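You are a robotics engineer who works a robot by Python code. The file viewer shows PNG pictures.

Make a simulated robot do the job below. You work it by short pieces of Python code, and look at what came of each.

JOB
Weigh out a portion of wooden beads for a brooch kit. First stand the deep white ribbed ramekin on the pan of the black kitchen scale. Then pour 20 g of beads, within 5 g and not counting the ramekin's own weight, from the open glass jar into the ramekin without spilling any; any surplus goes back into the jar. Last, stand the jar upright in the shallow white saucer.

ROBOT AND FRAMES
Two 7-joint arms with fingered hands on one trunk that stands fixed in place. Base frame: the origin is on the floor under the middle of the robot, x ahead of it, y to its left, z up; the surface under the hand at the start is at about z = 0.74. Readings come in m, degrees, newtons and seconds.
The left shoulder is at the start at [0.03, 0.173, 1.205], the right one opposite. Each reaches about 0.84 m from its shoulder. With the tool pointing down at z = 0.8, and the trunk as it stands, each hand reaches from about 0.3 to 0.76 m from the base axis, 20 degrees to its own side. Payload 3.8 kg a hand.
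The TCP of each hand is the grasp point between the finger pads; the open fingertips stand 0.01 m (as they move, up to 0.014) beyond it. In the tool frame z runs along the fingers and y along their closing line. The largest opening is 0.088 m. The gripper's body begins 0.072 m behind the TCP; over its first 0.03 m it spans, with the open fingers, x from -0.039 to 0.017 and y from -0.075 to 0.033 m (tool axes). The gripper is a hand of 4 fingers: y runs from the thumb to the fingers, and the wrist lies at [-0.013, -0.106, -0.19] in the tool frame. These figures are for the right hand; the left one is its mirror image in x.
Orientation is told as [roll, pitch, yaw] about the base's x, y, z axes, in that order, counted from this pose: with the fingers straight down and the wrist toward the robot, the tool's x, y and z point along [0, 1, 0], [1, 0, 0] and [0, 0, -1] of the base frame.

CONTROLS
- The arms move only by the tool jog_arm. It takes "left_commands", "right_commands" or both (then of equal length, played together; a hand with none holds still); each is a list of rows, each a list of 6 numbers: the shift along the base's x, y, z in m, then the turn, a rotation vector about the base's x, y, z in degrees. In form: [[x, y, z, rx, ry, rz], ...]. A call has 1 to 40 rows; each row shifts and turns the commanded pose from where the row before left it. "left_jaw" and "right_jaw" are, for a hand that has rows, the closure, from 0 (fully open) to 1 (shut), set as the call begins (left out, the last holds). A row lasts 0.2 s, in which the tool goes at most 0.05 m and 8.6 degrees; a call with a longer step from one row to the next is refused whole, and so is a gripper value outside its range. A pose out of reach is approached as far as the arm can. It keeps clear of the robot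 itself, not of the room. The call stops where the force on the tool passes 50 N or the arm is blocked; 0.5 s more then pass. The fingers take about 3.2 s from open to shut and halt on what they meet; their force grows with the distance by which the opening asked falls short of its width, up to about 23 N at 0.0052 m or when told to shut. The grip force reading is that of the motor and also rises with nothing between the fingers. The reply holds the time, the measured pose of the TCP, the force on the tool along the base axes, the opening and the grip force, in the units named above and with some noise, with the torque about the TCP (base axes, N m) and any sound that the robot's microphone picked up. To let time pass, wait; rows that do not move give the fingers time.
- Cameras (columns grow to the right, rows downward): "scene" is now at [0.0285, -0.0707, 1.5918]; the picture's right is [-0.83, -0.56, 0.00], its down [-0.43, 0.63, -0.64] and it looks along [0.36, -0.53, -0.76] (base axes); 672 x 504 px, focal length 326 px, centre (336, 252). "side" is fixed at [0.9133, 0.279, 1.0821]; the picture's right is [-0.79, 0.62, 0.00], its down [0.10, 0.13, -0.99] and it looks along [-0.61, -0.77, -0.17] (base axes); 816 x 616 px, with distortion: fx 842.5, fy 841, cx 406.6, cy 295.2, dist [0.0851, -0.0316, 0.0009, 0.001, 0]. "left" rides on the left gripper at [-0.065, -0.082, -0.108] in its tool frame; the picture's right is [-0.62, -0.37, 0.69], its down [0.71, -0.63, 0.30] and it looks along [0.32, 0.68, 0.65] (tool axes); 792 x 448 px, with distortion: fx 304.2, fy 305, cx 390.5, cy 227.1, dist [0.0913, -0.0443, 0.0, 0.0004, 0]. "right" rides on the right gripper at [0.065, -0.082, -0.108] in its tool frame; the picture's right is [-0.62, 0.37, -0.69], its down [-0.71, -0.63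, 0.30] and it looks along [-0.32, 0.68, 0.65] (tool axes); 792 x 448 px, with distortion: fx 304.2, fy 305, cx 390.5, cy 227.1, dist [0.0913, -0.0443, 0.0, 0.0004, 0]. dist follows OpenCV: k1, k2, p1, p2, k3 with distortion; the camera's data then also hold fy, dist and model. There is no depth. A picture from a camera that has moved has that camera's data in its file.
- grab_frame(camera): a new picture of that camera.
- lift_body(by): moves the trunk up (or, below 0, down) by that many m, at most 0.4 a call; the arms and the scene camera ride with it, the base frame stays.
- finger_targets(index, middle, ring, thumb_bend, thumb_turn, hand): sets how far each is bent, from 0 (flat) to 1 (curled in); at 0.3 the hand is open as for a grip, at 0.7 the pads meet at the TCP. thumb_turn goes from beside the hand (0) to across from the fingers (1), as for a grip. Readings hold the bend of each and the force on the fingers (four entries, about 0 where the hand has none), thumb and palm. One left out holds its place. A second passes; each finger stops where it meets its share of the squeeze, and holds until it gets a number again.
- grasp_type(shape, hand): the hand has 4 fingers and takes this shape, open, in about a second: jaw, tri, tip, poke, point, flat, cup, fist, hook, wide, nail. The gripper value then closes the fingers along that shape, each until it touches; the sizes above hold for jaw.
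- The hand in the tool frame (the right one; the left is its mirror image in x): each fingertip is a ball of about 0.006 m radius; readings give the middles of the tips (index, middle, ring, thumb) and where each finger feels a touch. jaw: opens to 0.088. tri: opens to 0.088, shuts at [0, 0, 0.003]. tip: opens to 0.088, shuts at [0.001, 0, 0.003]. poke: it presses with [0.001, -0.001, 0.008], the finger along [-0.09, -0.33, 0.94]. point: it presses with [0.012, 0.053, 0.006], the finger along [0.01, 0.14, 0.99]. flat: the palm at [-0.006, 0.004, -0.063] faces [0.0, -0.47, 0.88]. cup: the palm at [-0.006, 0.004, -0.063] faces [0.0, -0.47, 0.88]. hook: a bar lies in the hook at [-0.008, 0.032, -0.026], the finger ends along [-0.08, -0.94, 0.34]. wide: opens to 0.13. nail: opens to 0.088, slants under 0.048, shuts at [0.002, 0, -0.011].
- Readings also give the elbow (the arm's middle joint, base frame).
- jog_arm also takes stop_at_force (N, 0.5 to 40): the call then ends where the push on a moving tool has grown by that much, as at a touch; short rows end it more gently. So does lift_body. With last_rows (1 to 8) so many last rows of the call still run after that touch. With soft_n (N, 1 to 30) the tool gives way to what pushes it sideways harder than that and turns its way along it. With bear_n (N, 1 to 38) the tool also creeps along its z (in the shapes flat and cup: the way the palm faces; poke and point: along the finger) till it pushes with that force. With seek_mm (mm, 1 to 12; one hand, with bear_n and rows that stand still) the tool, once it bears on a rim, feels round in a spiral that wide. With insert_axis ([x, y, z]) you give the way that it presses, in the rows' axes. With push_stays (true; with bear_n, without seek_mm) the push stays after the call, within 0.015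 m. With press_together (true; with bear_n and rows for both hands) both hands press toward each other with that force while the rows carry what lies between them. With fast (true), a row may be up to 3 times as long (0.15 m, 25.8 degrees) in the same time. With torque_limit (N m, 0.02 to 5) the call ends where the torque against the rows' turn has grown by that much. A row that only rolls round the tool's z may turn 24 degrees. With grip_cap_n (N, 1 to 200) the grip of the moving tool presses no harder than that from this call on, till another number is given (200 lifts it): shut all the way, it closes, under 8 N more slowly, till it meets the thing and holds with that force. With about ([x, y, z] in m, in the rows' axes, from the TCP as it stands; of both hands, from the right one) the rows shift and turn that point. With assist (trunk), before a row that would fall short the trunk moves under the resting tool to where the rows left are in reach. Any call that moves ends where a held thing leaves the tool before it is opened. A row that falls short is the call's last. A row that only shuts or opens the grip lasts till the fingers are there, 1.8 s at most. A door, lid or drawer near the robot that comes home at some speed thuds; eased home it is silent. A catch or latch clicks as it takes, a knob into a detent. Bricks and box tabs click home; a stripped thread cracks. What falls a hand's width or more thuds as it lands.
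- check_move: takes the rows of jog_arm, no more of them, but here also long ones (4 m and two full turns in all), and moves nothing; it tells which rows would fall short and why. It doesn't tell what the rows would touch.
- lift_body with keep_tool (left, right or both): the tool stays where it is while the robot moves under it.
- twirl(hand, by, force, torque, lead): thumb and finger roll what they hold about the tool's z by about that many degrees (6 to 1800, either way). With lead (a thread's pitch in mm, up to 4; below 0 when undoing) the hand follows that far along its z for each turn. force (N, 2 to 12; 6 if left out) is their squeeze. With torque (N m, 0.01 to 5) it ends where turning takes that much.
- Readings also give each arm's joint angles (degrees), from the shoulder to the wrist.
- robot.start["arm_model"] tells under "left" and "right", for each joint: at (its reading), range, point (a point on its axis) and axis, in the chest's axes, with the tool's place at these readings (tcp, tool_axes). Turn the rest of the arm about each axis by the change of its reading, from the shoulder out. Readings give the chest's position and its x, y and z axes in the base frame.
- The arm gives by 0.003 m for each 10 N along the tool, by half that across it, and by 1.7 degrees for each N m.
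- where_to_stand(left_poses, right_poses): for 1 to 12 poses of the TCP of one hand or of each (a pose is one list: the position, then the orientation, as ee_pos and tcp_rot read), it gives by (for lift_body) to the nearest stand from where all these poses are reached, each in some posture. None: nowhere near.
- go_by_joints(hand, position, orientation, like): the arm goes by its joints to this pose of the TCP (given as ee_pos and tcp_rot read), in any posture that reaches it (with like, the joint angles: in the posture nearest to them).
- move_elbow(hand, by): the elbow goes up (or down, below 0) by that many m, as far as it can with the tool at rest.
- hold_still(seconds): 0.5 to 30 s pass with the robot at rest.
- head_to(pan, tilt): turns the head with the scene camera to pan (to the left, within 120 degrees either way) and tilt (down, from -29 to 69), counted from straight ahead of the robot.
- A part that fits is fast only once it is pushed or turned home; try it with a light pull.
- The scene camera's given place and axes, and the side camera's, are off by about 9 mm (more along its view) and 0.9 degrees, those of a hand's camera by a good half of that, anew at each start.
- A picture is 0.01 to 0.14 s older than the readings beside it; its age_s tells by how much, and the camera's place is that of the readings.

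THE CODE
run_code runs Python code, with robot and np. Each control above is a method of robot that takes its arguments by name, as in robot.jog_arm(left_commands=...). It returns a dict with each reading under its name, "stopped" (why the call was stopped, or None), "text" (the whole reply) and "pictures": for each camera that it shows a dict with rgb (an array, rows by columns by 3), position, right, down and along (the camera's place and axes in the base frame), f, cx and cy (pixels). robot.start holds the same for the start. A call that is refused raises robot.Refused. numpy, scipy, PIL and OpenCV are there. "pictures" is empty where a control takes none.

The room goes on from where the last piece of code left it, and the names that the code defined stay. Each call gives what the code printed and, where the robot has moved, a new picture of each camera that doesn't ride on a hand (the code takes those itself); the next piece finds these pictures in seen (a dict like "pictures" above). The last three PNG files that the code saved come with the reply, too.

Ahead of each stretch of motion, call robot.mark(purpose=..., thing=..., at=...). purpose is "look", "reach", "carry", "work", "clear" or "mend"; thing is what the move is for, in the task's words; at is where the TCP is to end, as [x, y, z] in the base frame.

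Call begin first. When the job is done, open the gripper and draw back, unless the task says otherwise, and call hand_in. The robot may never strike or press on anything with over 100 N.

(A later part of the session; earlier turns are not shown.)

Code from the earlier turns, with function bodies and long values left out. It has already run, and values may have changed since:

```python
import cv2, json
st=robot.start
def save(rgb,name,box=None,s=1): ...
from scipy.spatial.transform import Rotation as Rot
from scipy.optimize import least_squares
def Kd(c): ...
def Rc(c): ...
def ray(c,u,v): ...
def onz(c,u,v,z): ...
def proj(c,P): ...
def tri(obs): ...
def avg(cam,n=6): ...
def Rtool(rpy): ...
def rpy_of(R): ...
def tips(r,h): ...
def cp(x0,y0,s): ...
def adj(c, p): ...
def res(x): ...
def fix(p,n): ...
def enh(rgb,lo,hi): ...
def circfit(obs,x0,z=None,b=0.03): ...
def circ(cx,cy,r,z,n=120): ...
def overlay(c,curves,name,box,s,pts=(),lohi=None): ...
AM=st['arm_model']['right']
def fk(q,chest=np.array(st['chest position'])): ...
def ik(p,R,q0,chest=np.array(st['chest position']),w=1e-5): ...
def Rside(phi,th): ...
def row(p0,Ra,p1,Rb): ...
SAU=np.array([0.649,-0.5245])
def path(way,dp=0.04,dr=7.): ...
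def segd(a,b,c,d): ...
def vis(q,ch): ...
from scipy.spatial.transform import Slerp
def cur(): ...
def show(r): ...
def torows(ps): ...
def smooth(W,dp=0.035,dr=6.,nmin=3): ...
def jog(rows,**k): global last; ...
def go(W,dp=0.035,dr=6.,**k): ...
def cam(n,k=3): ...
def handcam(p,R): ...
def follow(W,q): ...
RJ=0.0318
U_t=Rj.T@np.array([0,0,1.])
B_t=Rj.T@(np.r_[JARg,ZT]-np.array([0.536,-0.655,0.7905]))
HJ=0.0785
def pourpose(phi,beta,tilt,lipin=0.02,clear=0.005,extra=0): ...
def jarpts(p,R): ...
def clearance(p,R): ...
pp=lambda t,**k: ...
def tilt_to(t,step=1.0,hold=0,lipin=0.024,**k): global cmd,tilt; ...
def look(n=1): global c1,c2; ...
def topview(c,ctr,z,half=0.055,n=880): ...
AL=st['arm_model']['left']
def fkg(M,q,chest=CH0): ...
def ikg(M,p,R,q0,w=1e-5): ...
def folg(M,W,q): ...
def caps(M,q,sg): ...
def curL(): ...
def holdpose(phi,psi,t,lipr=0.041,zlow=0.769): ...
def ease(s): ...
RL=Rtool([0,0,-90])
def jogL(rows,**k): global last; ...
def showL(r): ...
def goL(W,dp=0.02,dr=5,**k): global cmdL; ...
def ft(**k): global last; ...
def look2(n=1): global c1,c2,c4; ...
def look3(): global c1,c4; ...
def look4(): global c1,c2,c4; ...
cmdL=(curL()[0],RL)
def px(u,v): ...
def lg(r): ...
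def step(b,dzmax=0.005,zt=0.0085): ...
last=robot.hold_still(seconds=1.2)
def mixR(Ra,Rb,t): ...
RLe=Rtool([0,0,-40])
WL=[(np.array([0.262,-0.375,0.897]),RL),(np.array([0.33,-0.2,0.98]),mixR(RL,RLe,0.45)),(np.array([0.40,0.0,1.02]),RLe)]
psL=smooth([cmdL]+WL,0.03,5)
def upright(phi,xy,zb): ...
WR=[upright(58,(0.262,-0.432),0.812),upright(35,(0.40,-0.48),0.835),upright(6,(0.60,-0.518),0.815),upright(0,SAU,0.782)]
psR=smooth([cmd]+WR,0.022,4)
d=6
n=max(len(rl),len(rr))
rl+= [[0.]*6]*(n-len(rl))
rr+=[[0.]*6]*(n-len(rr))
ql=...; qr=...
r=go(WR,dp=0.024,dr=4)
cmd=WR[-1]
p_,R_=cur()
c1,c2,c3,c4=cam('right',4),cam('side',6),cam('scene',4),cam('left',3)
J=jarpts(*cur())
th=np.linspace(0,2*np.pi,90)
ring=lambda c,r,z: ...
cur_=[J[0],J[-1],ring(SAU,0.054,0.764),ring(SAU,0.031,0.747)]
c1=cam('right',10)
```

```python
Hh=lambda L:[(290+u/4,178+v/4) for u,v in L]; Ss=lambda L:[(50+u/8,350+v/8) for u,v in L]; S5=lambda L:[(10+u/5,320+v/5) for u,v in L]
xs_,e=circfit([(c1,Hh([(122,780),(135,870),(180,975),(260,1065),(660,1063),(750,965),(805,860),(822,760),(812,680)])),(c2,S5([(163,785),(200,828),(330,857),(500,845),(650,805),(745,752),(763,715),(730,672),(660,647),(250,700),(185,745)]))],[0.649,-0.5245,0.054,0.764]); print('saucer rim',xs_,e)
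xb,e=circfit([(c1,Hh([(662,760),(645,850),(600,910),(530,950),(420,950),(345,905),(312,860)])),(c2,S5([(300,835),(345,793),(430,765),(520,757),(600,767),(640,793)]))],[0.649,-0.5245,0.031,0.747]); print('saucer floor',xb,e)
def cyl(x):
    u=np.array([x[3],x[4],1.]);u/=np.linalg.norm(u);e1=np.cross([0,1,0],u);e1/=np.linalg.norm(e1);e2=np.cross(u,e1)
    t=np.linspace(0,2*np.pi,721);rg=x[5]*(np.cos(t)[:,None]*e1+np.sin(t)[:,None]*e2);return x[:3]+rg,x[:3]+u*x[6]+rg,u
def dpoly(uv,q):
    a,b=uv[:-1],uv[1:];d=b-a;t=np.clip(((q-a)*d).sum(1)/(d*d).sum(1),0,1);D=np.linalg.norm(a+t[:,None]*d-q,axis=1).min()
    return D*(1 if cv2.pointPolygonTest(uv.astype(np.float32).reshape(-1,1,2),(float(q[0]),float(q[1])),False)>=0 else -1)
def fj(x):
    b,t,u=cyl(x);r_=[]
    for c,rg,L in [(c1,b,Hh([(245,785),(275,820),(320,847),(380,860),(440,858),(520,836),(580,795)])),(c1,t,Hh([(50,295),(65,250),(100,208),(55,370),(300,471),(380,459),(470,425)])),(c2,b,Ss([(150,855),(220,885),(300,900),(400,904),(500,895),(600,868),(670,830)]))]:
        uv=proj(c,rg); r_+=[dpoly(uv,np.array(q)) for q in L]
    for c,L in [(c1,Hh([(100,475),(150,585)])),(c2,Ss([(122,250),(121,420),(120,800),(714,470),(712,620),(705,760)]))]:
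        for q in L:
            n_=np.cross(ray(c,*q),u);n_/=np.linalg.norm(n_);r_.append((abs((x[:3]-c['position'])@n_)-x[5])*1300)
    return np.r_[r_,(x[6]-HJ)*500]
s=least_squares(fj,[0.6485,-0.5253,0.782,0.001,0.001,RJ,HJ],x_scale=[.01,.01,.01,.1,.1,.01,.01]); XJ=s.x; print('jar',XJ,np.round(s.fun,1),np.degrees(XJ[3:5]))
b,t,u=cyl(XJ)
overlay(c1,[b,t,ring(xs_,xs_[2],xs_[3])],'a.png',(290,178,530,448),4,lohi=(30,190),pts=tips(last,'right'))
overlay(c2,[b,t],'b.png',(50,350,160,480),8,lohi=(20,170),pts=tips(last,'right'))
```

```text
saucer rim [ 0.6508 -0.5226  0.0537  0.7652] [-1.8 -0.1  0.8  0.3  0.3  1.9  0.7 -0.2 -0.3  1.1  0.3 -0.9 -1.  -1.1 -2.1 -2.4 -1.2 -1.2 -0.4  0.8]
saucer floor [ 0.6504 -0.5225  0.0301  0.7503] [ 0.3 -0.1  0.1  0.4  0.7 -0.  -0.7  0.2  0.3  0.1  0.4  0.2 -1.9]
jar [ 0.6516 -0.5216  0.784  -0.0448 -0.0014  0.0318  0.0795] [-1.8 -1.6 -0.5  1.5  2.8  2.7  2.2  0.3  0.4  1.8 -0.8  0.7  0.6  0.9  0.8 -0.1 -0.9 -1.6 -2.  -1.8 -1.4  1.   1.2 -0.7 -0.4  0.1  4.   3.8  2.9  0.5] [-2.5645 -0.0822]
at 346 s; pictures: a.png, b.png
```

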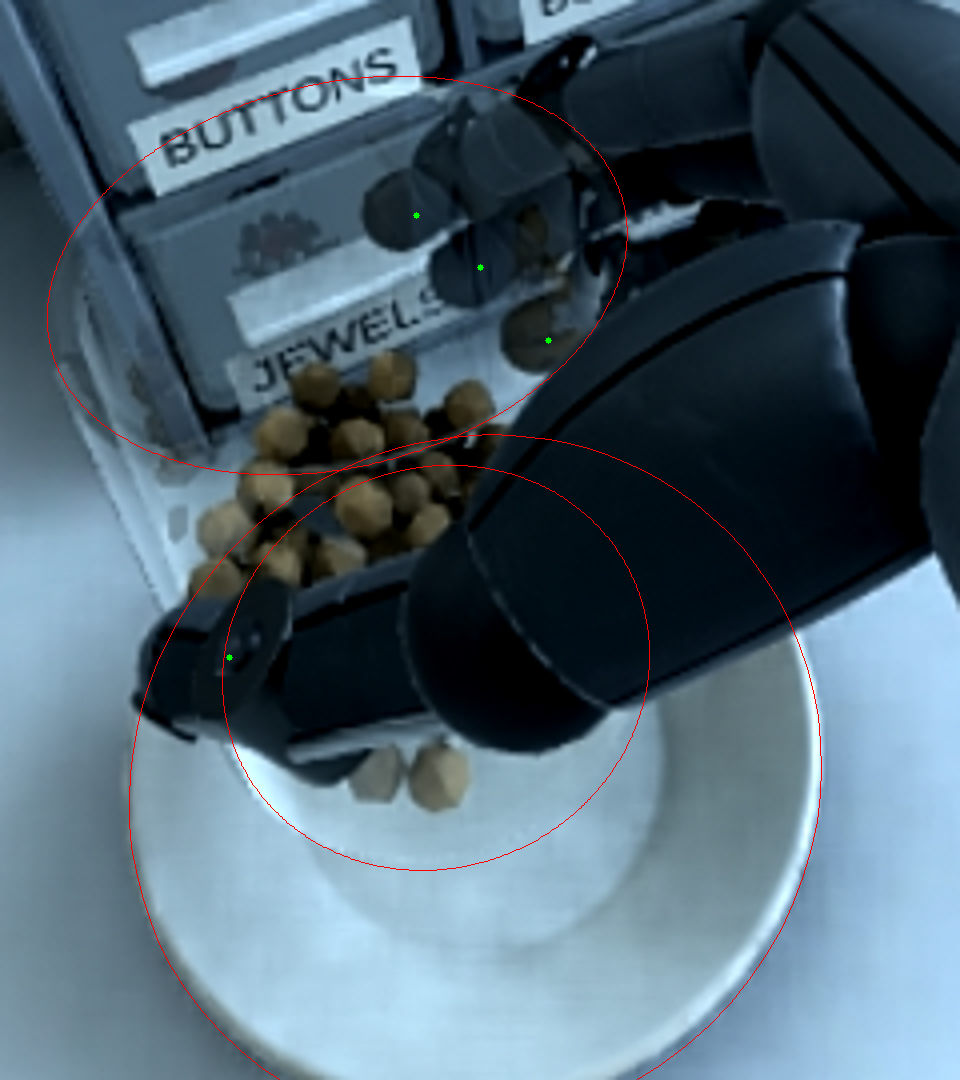

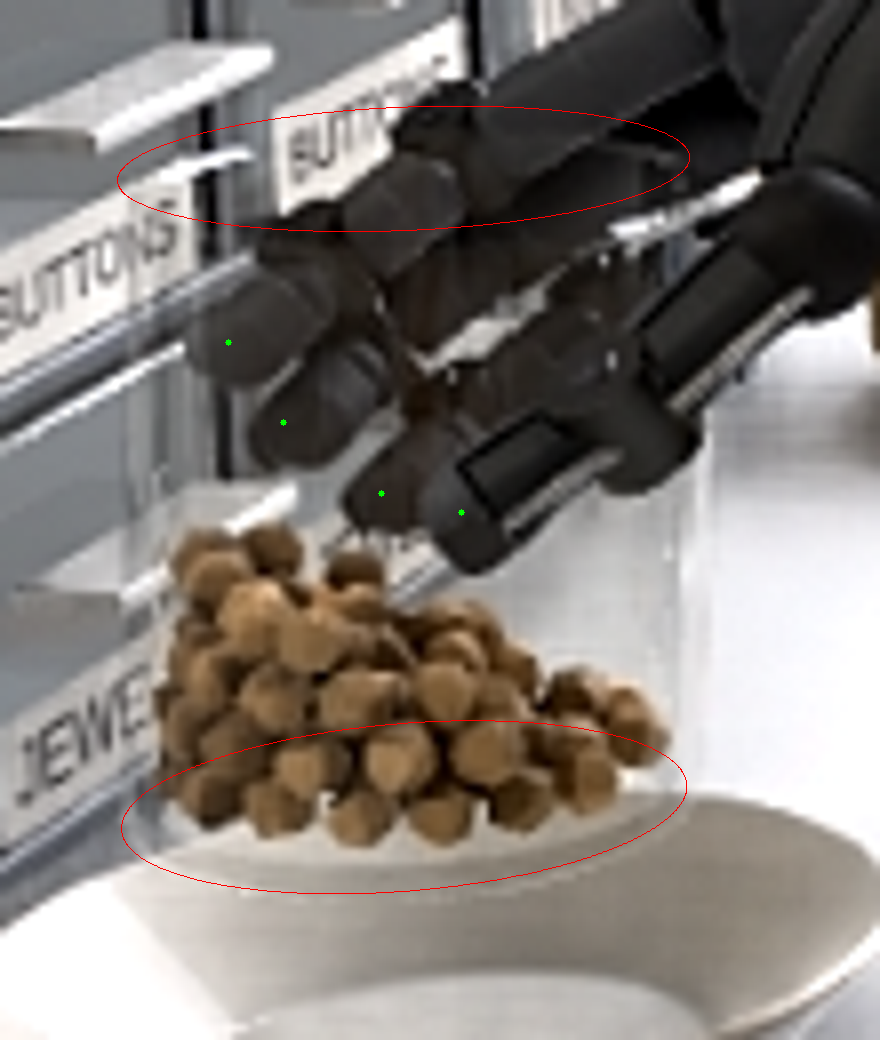

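```python
p_,R_=cur(); Bw=np.array([0.650,-0.524,0.783]); dRy=Rot.from_rotvec([0,np.radians(2.8),0]).as_matrix()
def pz(dz): return (Bw+[-0.0007,-0.001,-dz]+dRy@(p_-Bw),dRy@R_)
rows=torows(smooth([(p_,R_),pz(0.026)],0.005,2))+[[0,0,-0.0015,0,0,0]]*11
robot.mark(purpose='carry',thing='open glass jar into the shallow white saucer',at=pz(0.035)[0].tolist())
r=jog(rows,stop_at_force=2.5); show(r)
c1,c2=cam('right',4),cam('side',6)
overlay(c1,[],'a.png',(290,178,530,448),4,lohi=(30,190));overlay(c2,[],'b.png',(10,350,220,530),5)
```

```text
stopped: stopped in row 15 (right hand): the force on the tool changed by as much as was asked; the commanded pose now lies on the row's line, as far along as the tool got
clock: 349.0
right_ee_pos: [0.6561, -0.5271, 0.7999]
right_tcp_rot: [57.2, -0.1, -90.0]
right_force: [-0.5, 0.0, -0.5]
right_wrist_torque: [-0.04, 0.01, 0.01]
right_finger_gap: 0.0569
right_grip_force: 15.2
right_shape: wide
right_bend: [0.45, 0.43, 0.45, 0.45, 0.99]
right_finger forces: [8.4, 4.6, 2.7, 0.0, 15.4, 0.0]
right_fingertips: [[0.0055, 0.0343, 0.0027], [-0.0091, 0.0367, 0.0032], [-0.0235, 0.0335, -0.0006], [0.0007, -0.0359, 0.0015]]
right_touch: [[0.0041, 0.0311, 0.0018], [-0.0095, 0.0324, 0.0026], [-0.0233, 0.0294, -0.0003], [-0.0005, -0.0326, -0.0014]]
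right_joint angles: [29.6, 92.7, -20.4, 39.0, 28.2, -27.4, 52.3]
right_elbow: [0.304, -0.3164, 1.1038]
right joints allow a turn about the tool's z of: [20.0, -30.0]
trunk travel left (down, up): [-0.213, 0.377]
chest position: [0.0002, -0.0013, 1.2054]
head pan, tilt: [-55.6, 49.9]
stopped in row 15 (right hand): the force on the tool changed by as much as was asked; the commanded pose now lies on the row's line, as far along as the tool got
at 349 s; pictures: scene, side, a.png, b.png
```

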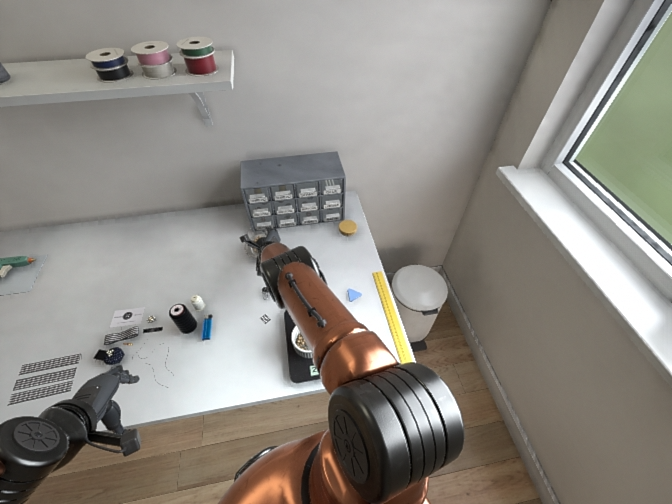

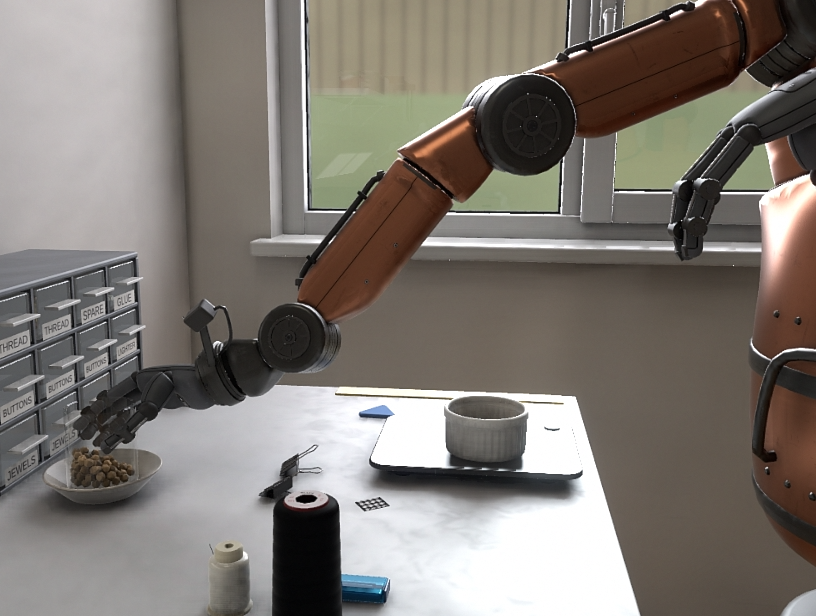

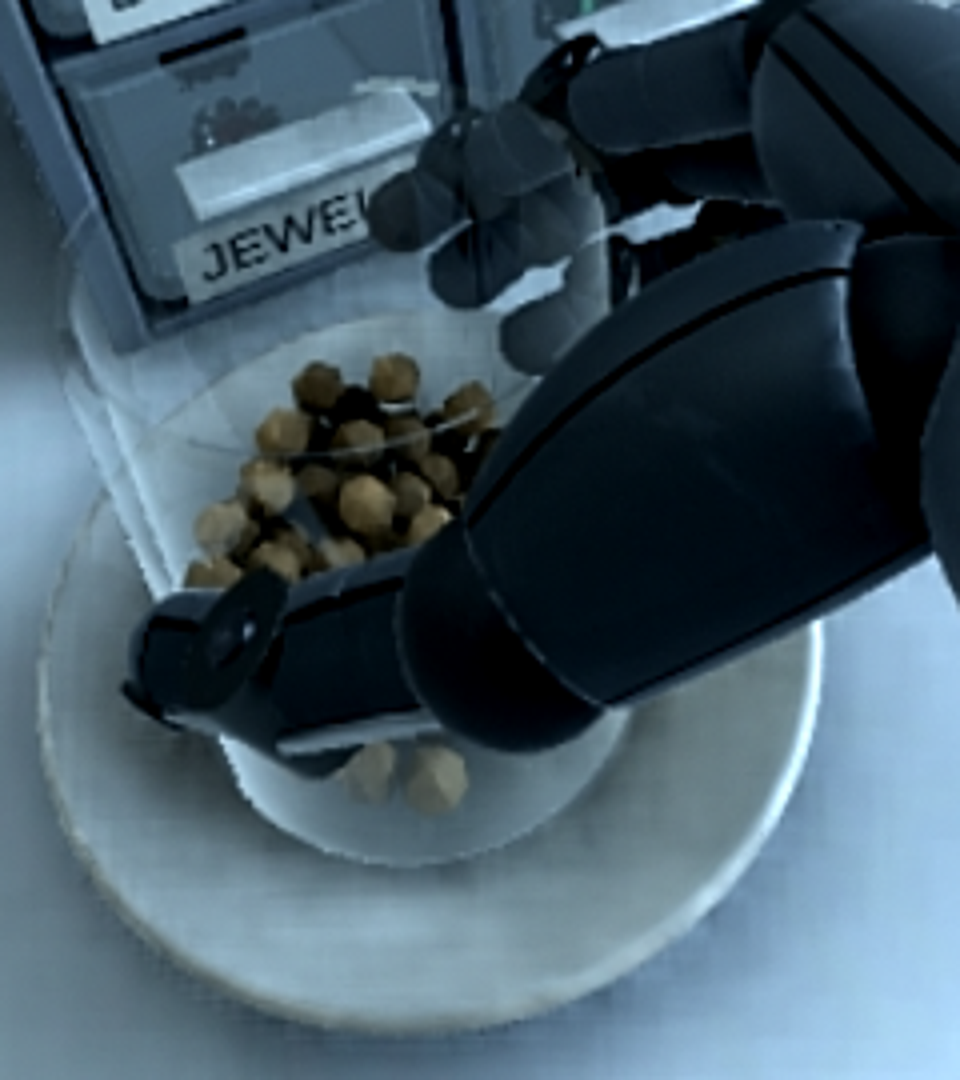

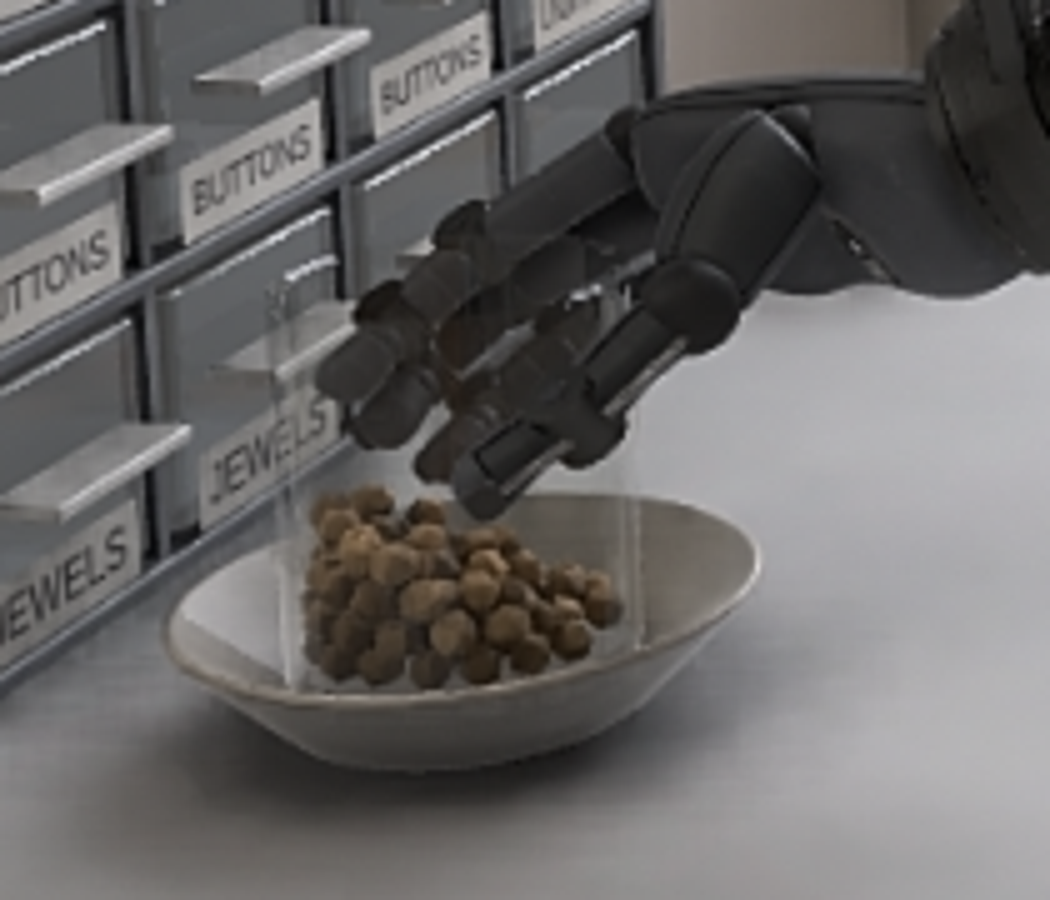

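```python
p_,R_=cur()
pe_=np.array([0.50,-0.55,0.95])
robot.mark(purpose='clear',thing='open glass jar',at=pe_.tolist())
r=jog([[0]*6],right_jaw=0.3); print(r['stopped'],r['right_finger_gap'],r['right_finger forces'],r['right_fingertips'])
if r['right_finger_gap']<0.08:
    r=jog([[0]*6]*3); print(r['stopped'],r['right_finger_gap'],r['right_finger forces'],r['right_fingertips'])
F=np.array(r['right_fingertips'])
assert np.abs(F[:,1]).min()>0.044 and max(r['right_finger forces'])<0.6
r=go([(p_+[-0.05,0,0.036],R_),(pe_,R_)],dp=0.02,dr=4); show(r)
c1,c2,c3,c4=cam('right',4),cam('side',6),cam('scene',6),cam('left',4)
overlay(c2,[],'b.png',(10,350,220,530),5);overlay(c3,[],'a.png',(220,200,420,410),5);overlay(c4,[],'c.png',(0,0,792,448),1.6)
```

```text
None 0.0924 [0.0, 0.0, 0.1, 0.1, 0.0, 0.0] [[0.0048, 0.0513, 0.0027], [-0.0108, 0.0519, 0.0017], [-0.0246, 0.0518, -0.0011], [0.0003, -0.0519, 0.0]]
stopped: None
clock: 353.2
right_ee_pos: [0.4998, -0.5495, 0.9497]
right_tcp_rot: [57.3, -0.1, -90.0]
right_force: [-1.2, 0.1, 0.7]
right_wrist_torque: [-0.01, 0.02, -0.01]
right_finger_gap: 0.0917
right_grip_force: 0.1
right_shape: wide
right_bend: [0.29, 0.29, 0.29, 0.38, 0.97]
right_finger forces: [0.1, 0.1, 0.0, 0.0, 0.1, 0.1]
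right_fingertips: [[0.0048, 0.0513, 0.0027], [-0.0108, 0.0519, 0.0017], [-0.0246, 0.0518, -0.0011], [0.0004, -0.0513, 0.0002]]
right_joint angles: [30.3, 50.7, -20.1, 104.1, 0.3, -51.1, 69.3]
right_elbow: [0.2552, -0.3717, 1.326]
right joints allow a turn about the tool's z of: [200.0, -350.0]
trunk travel left (down, up): [-0.213, 0.377]
chest position: [0.0001, -0.0013, 1.2055]
head pan, tilt: [-55.6, 49.9]
at 353 s; pictures: scene, side, b.png, a.png, c.png
```

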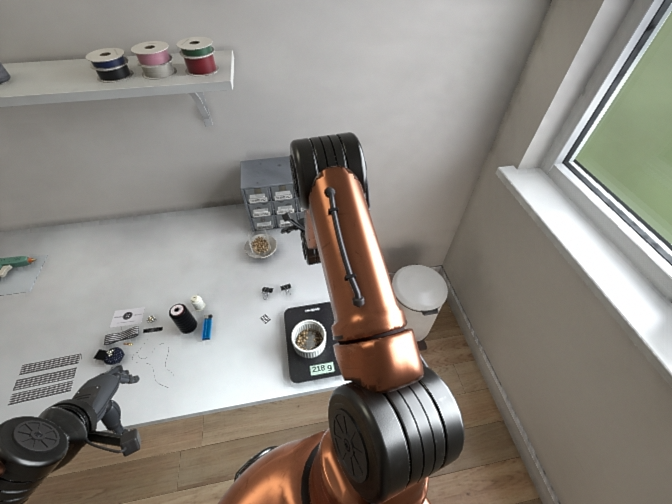

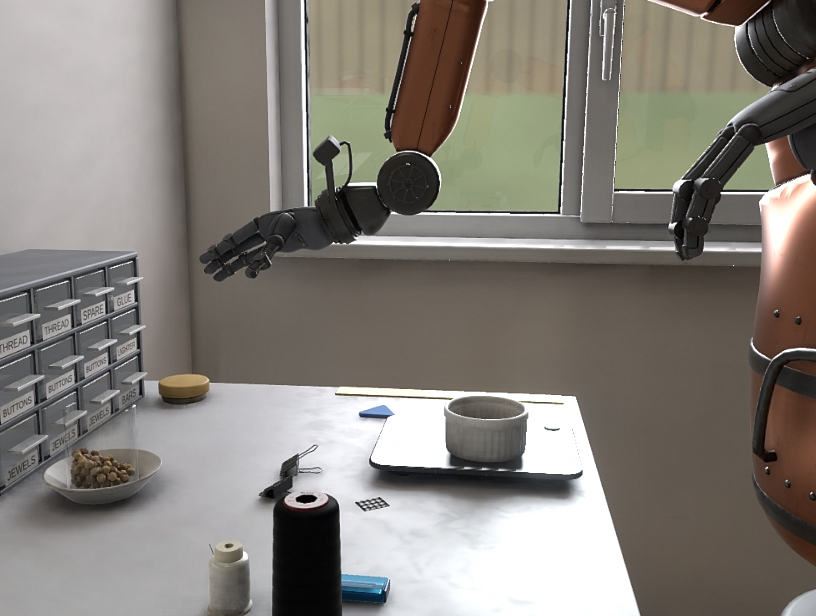

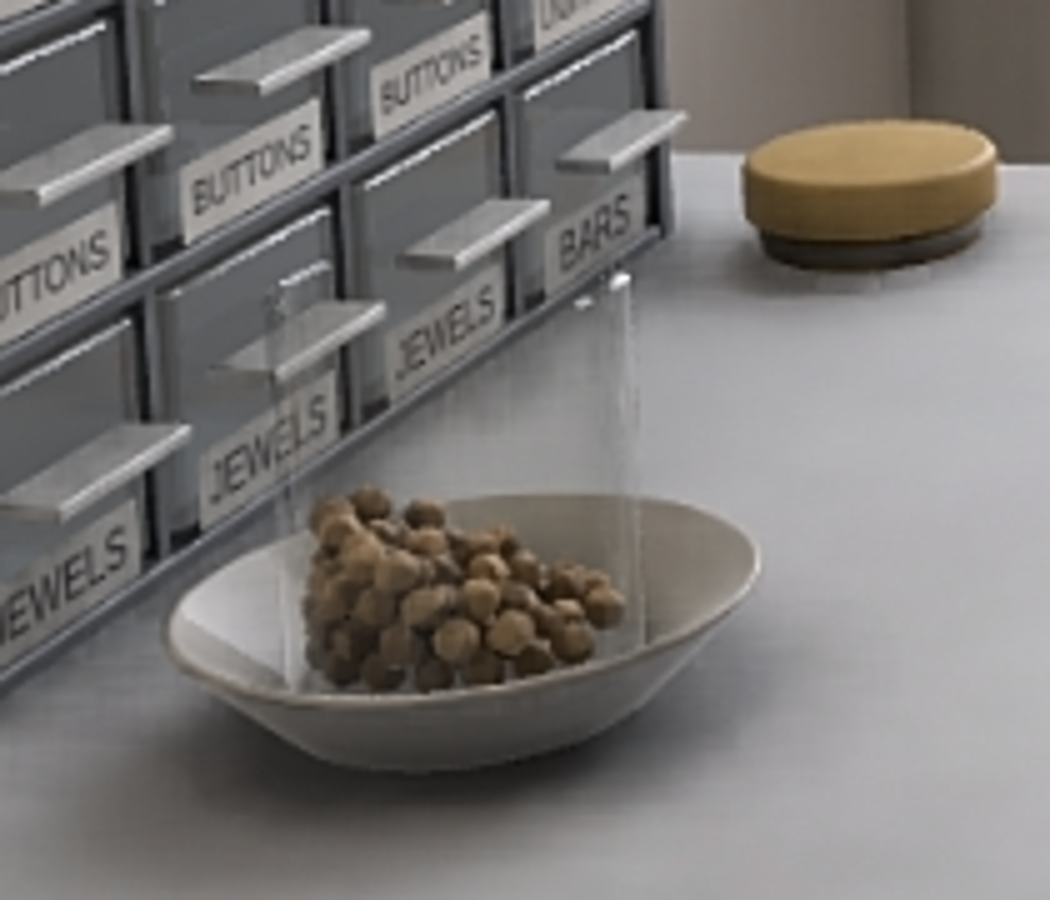

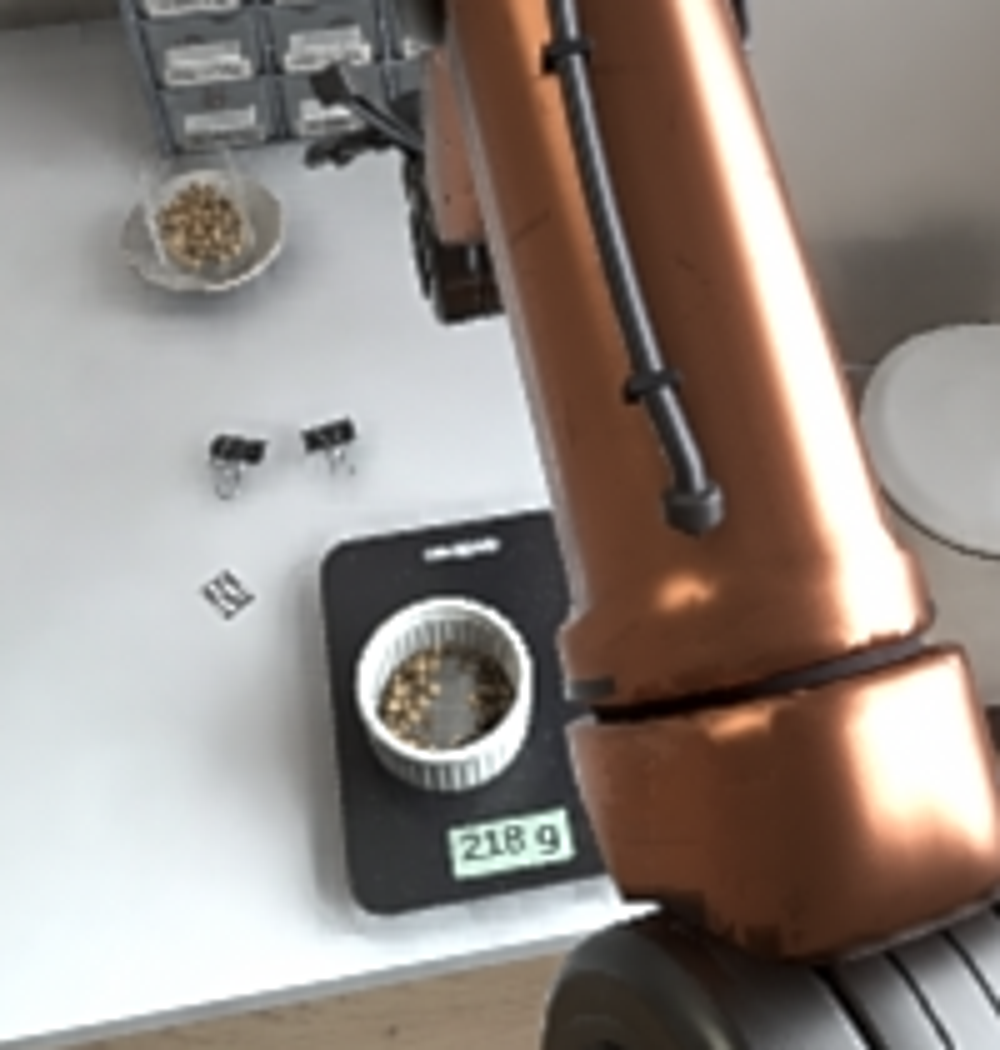

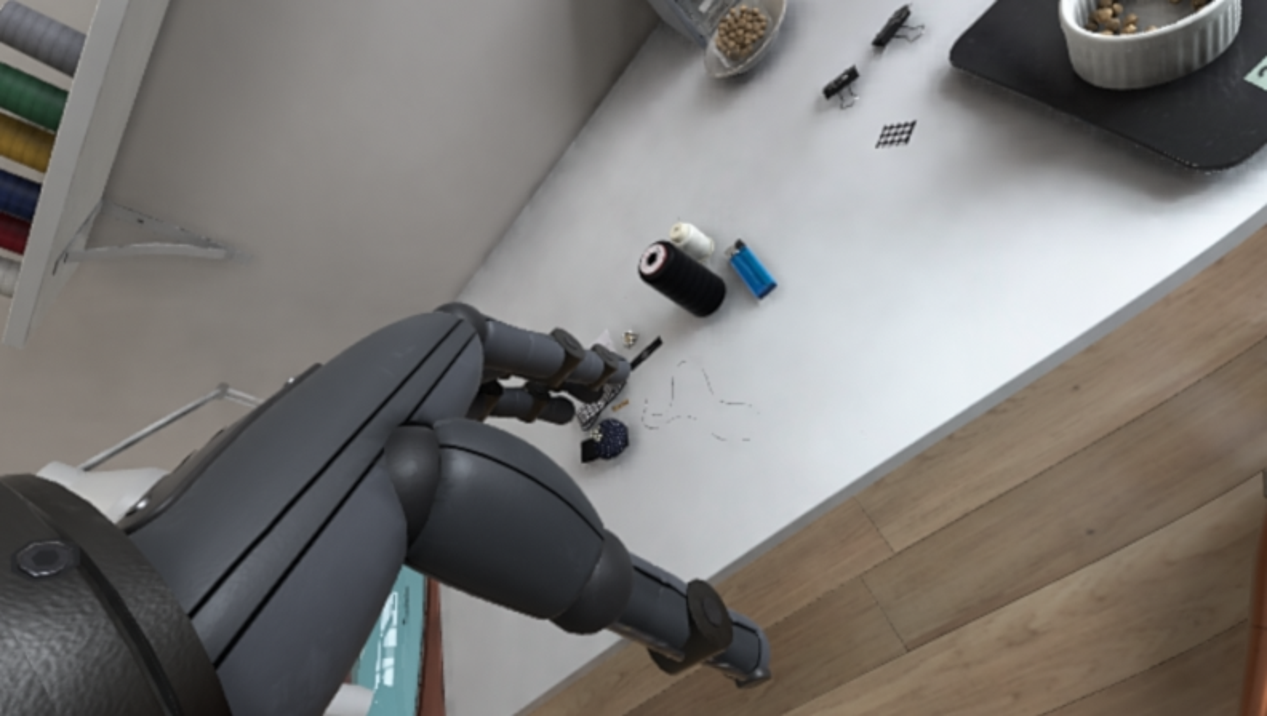

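Request:
hand_in()

```text
Handed in.
```

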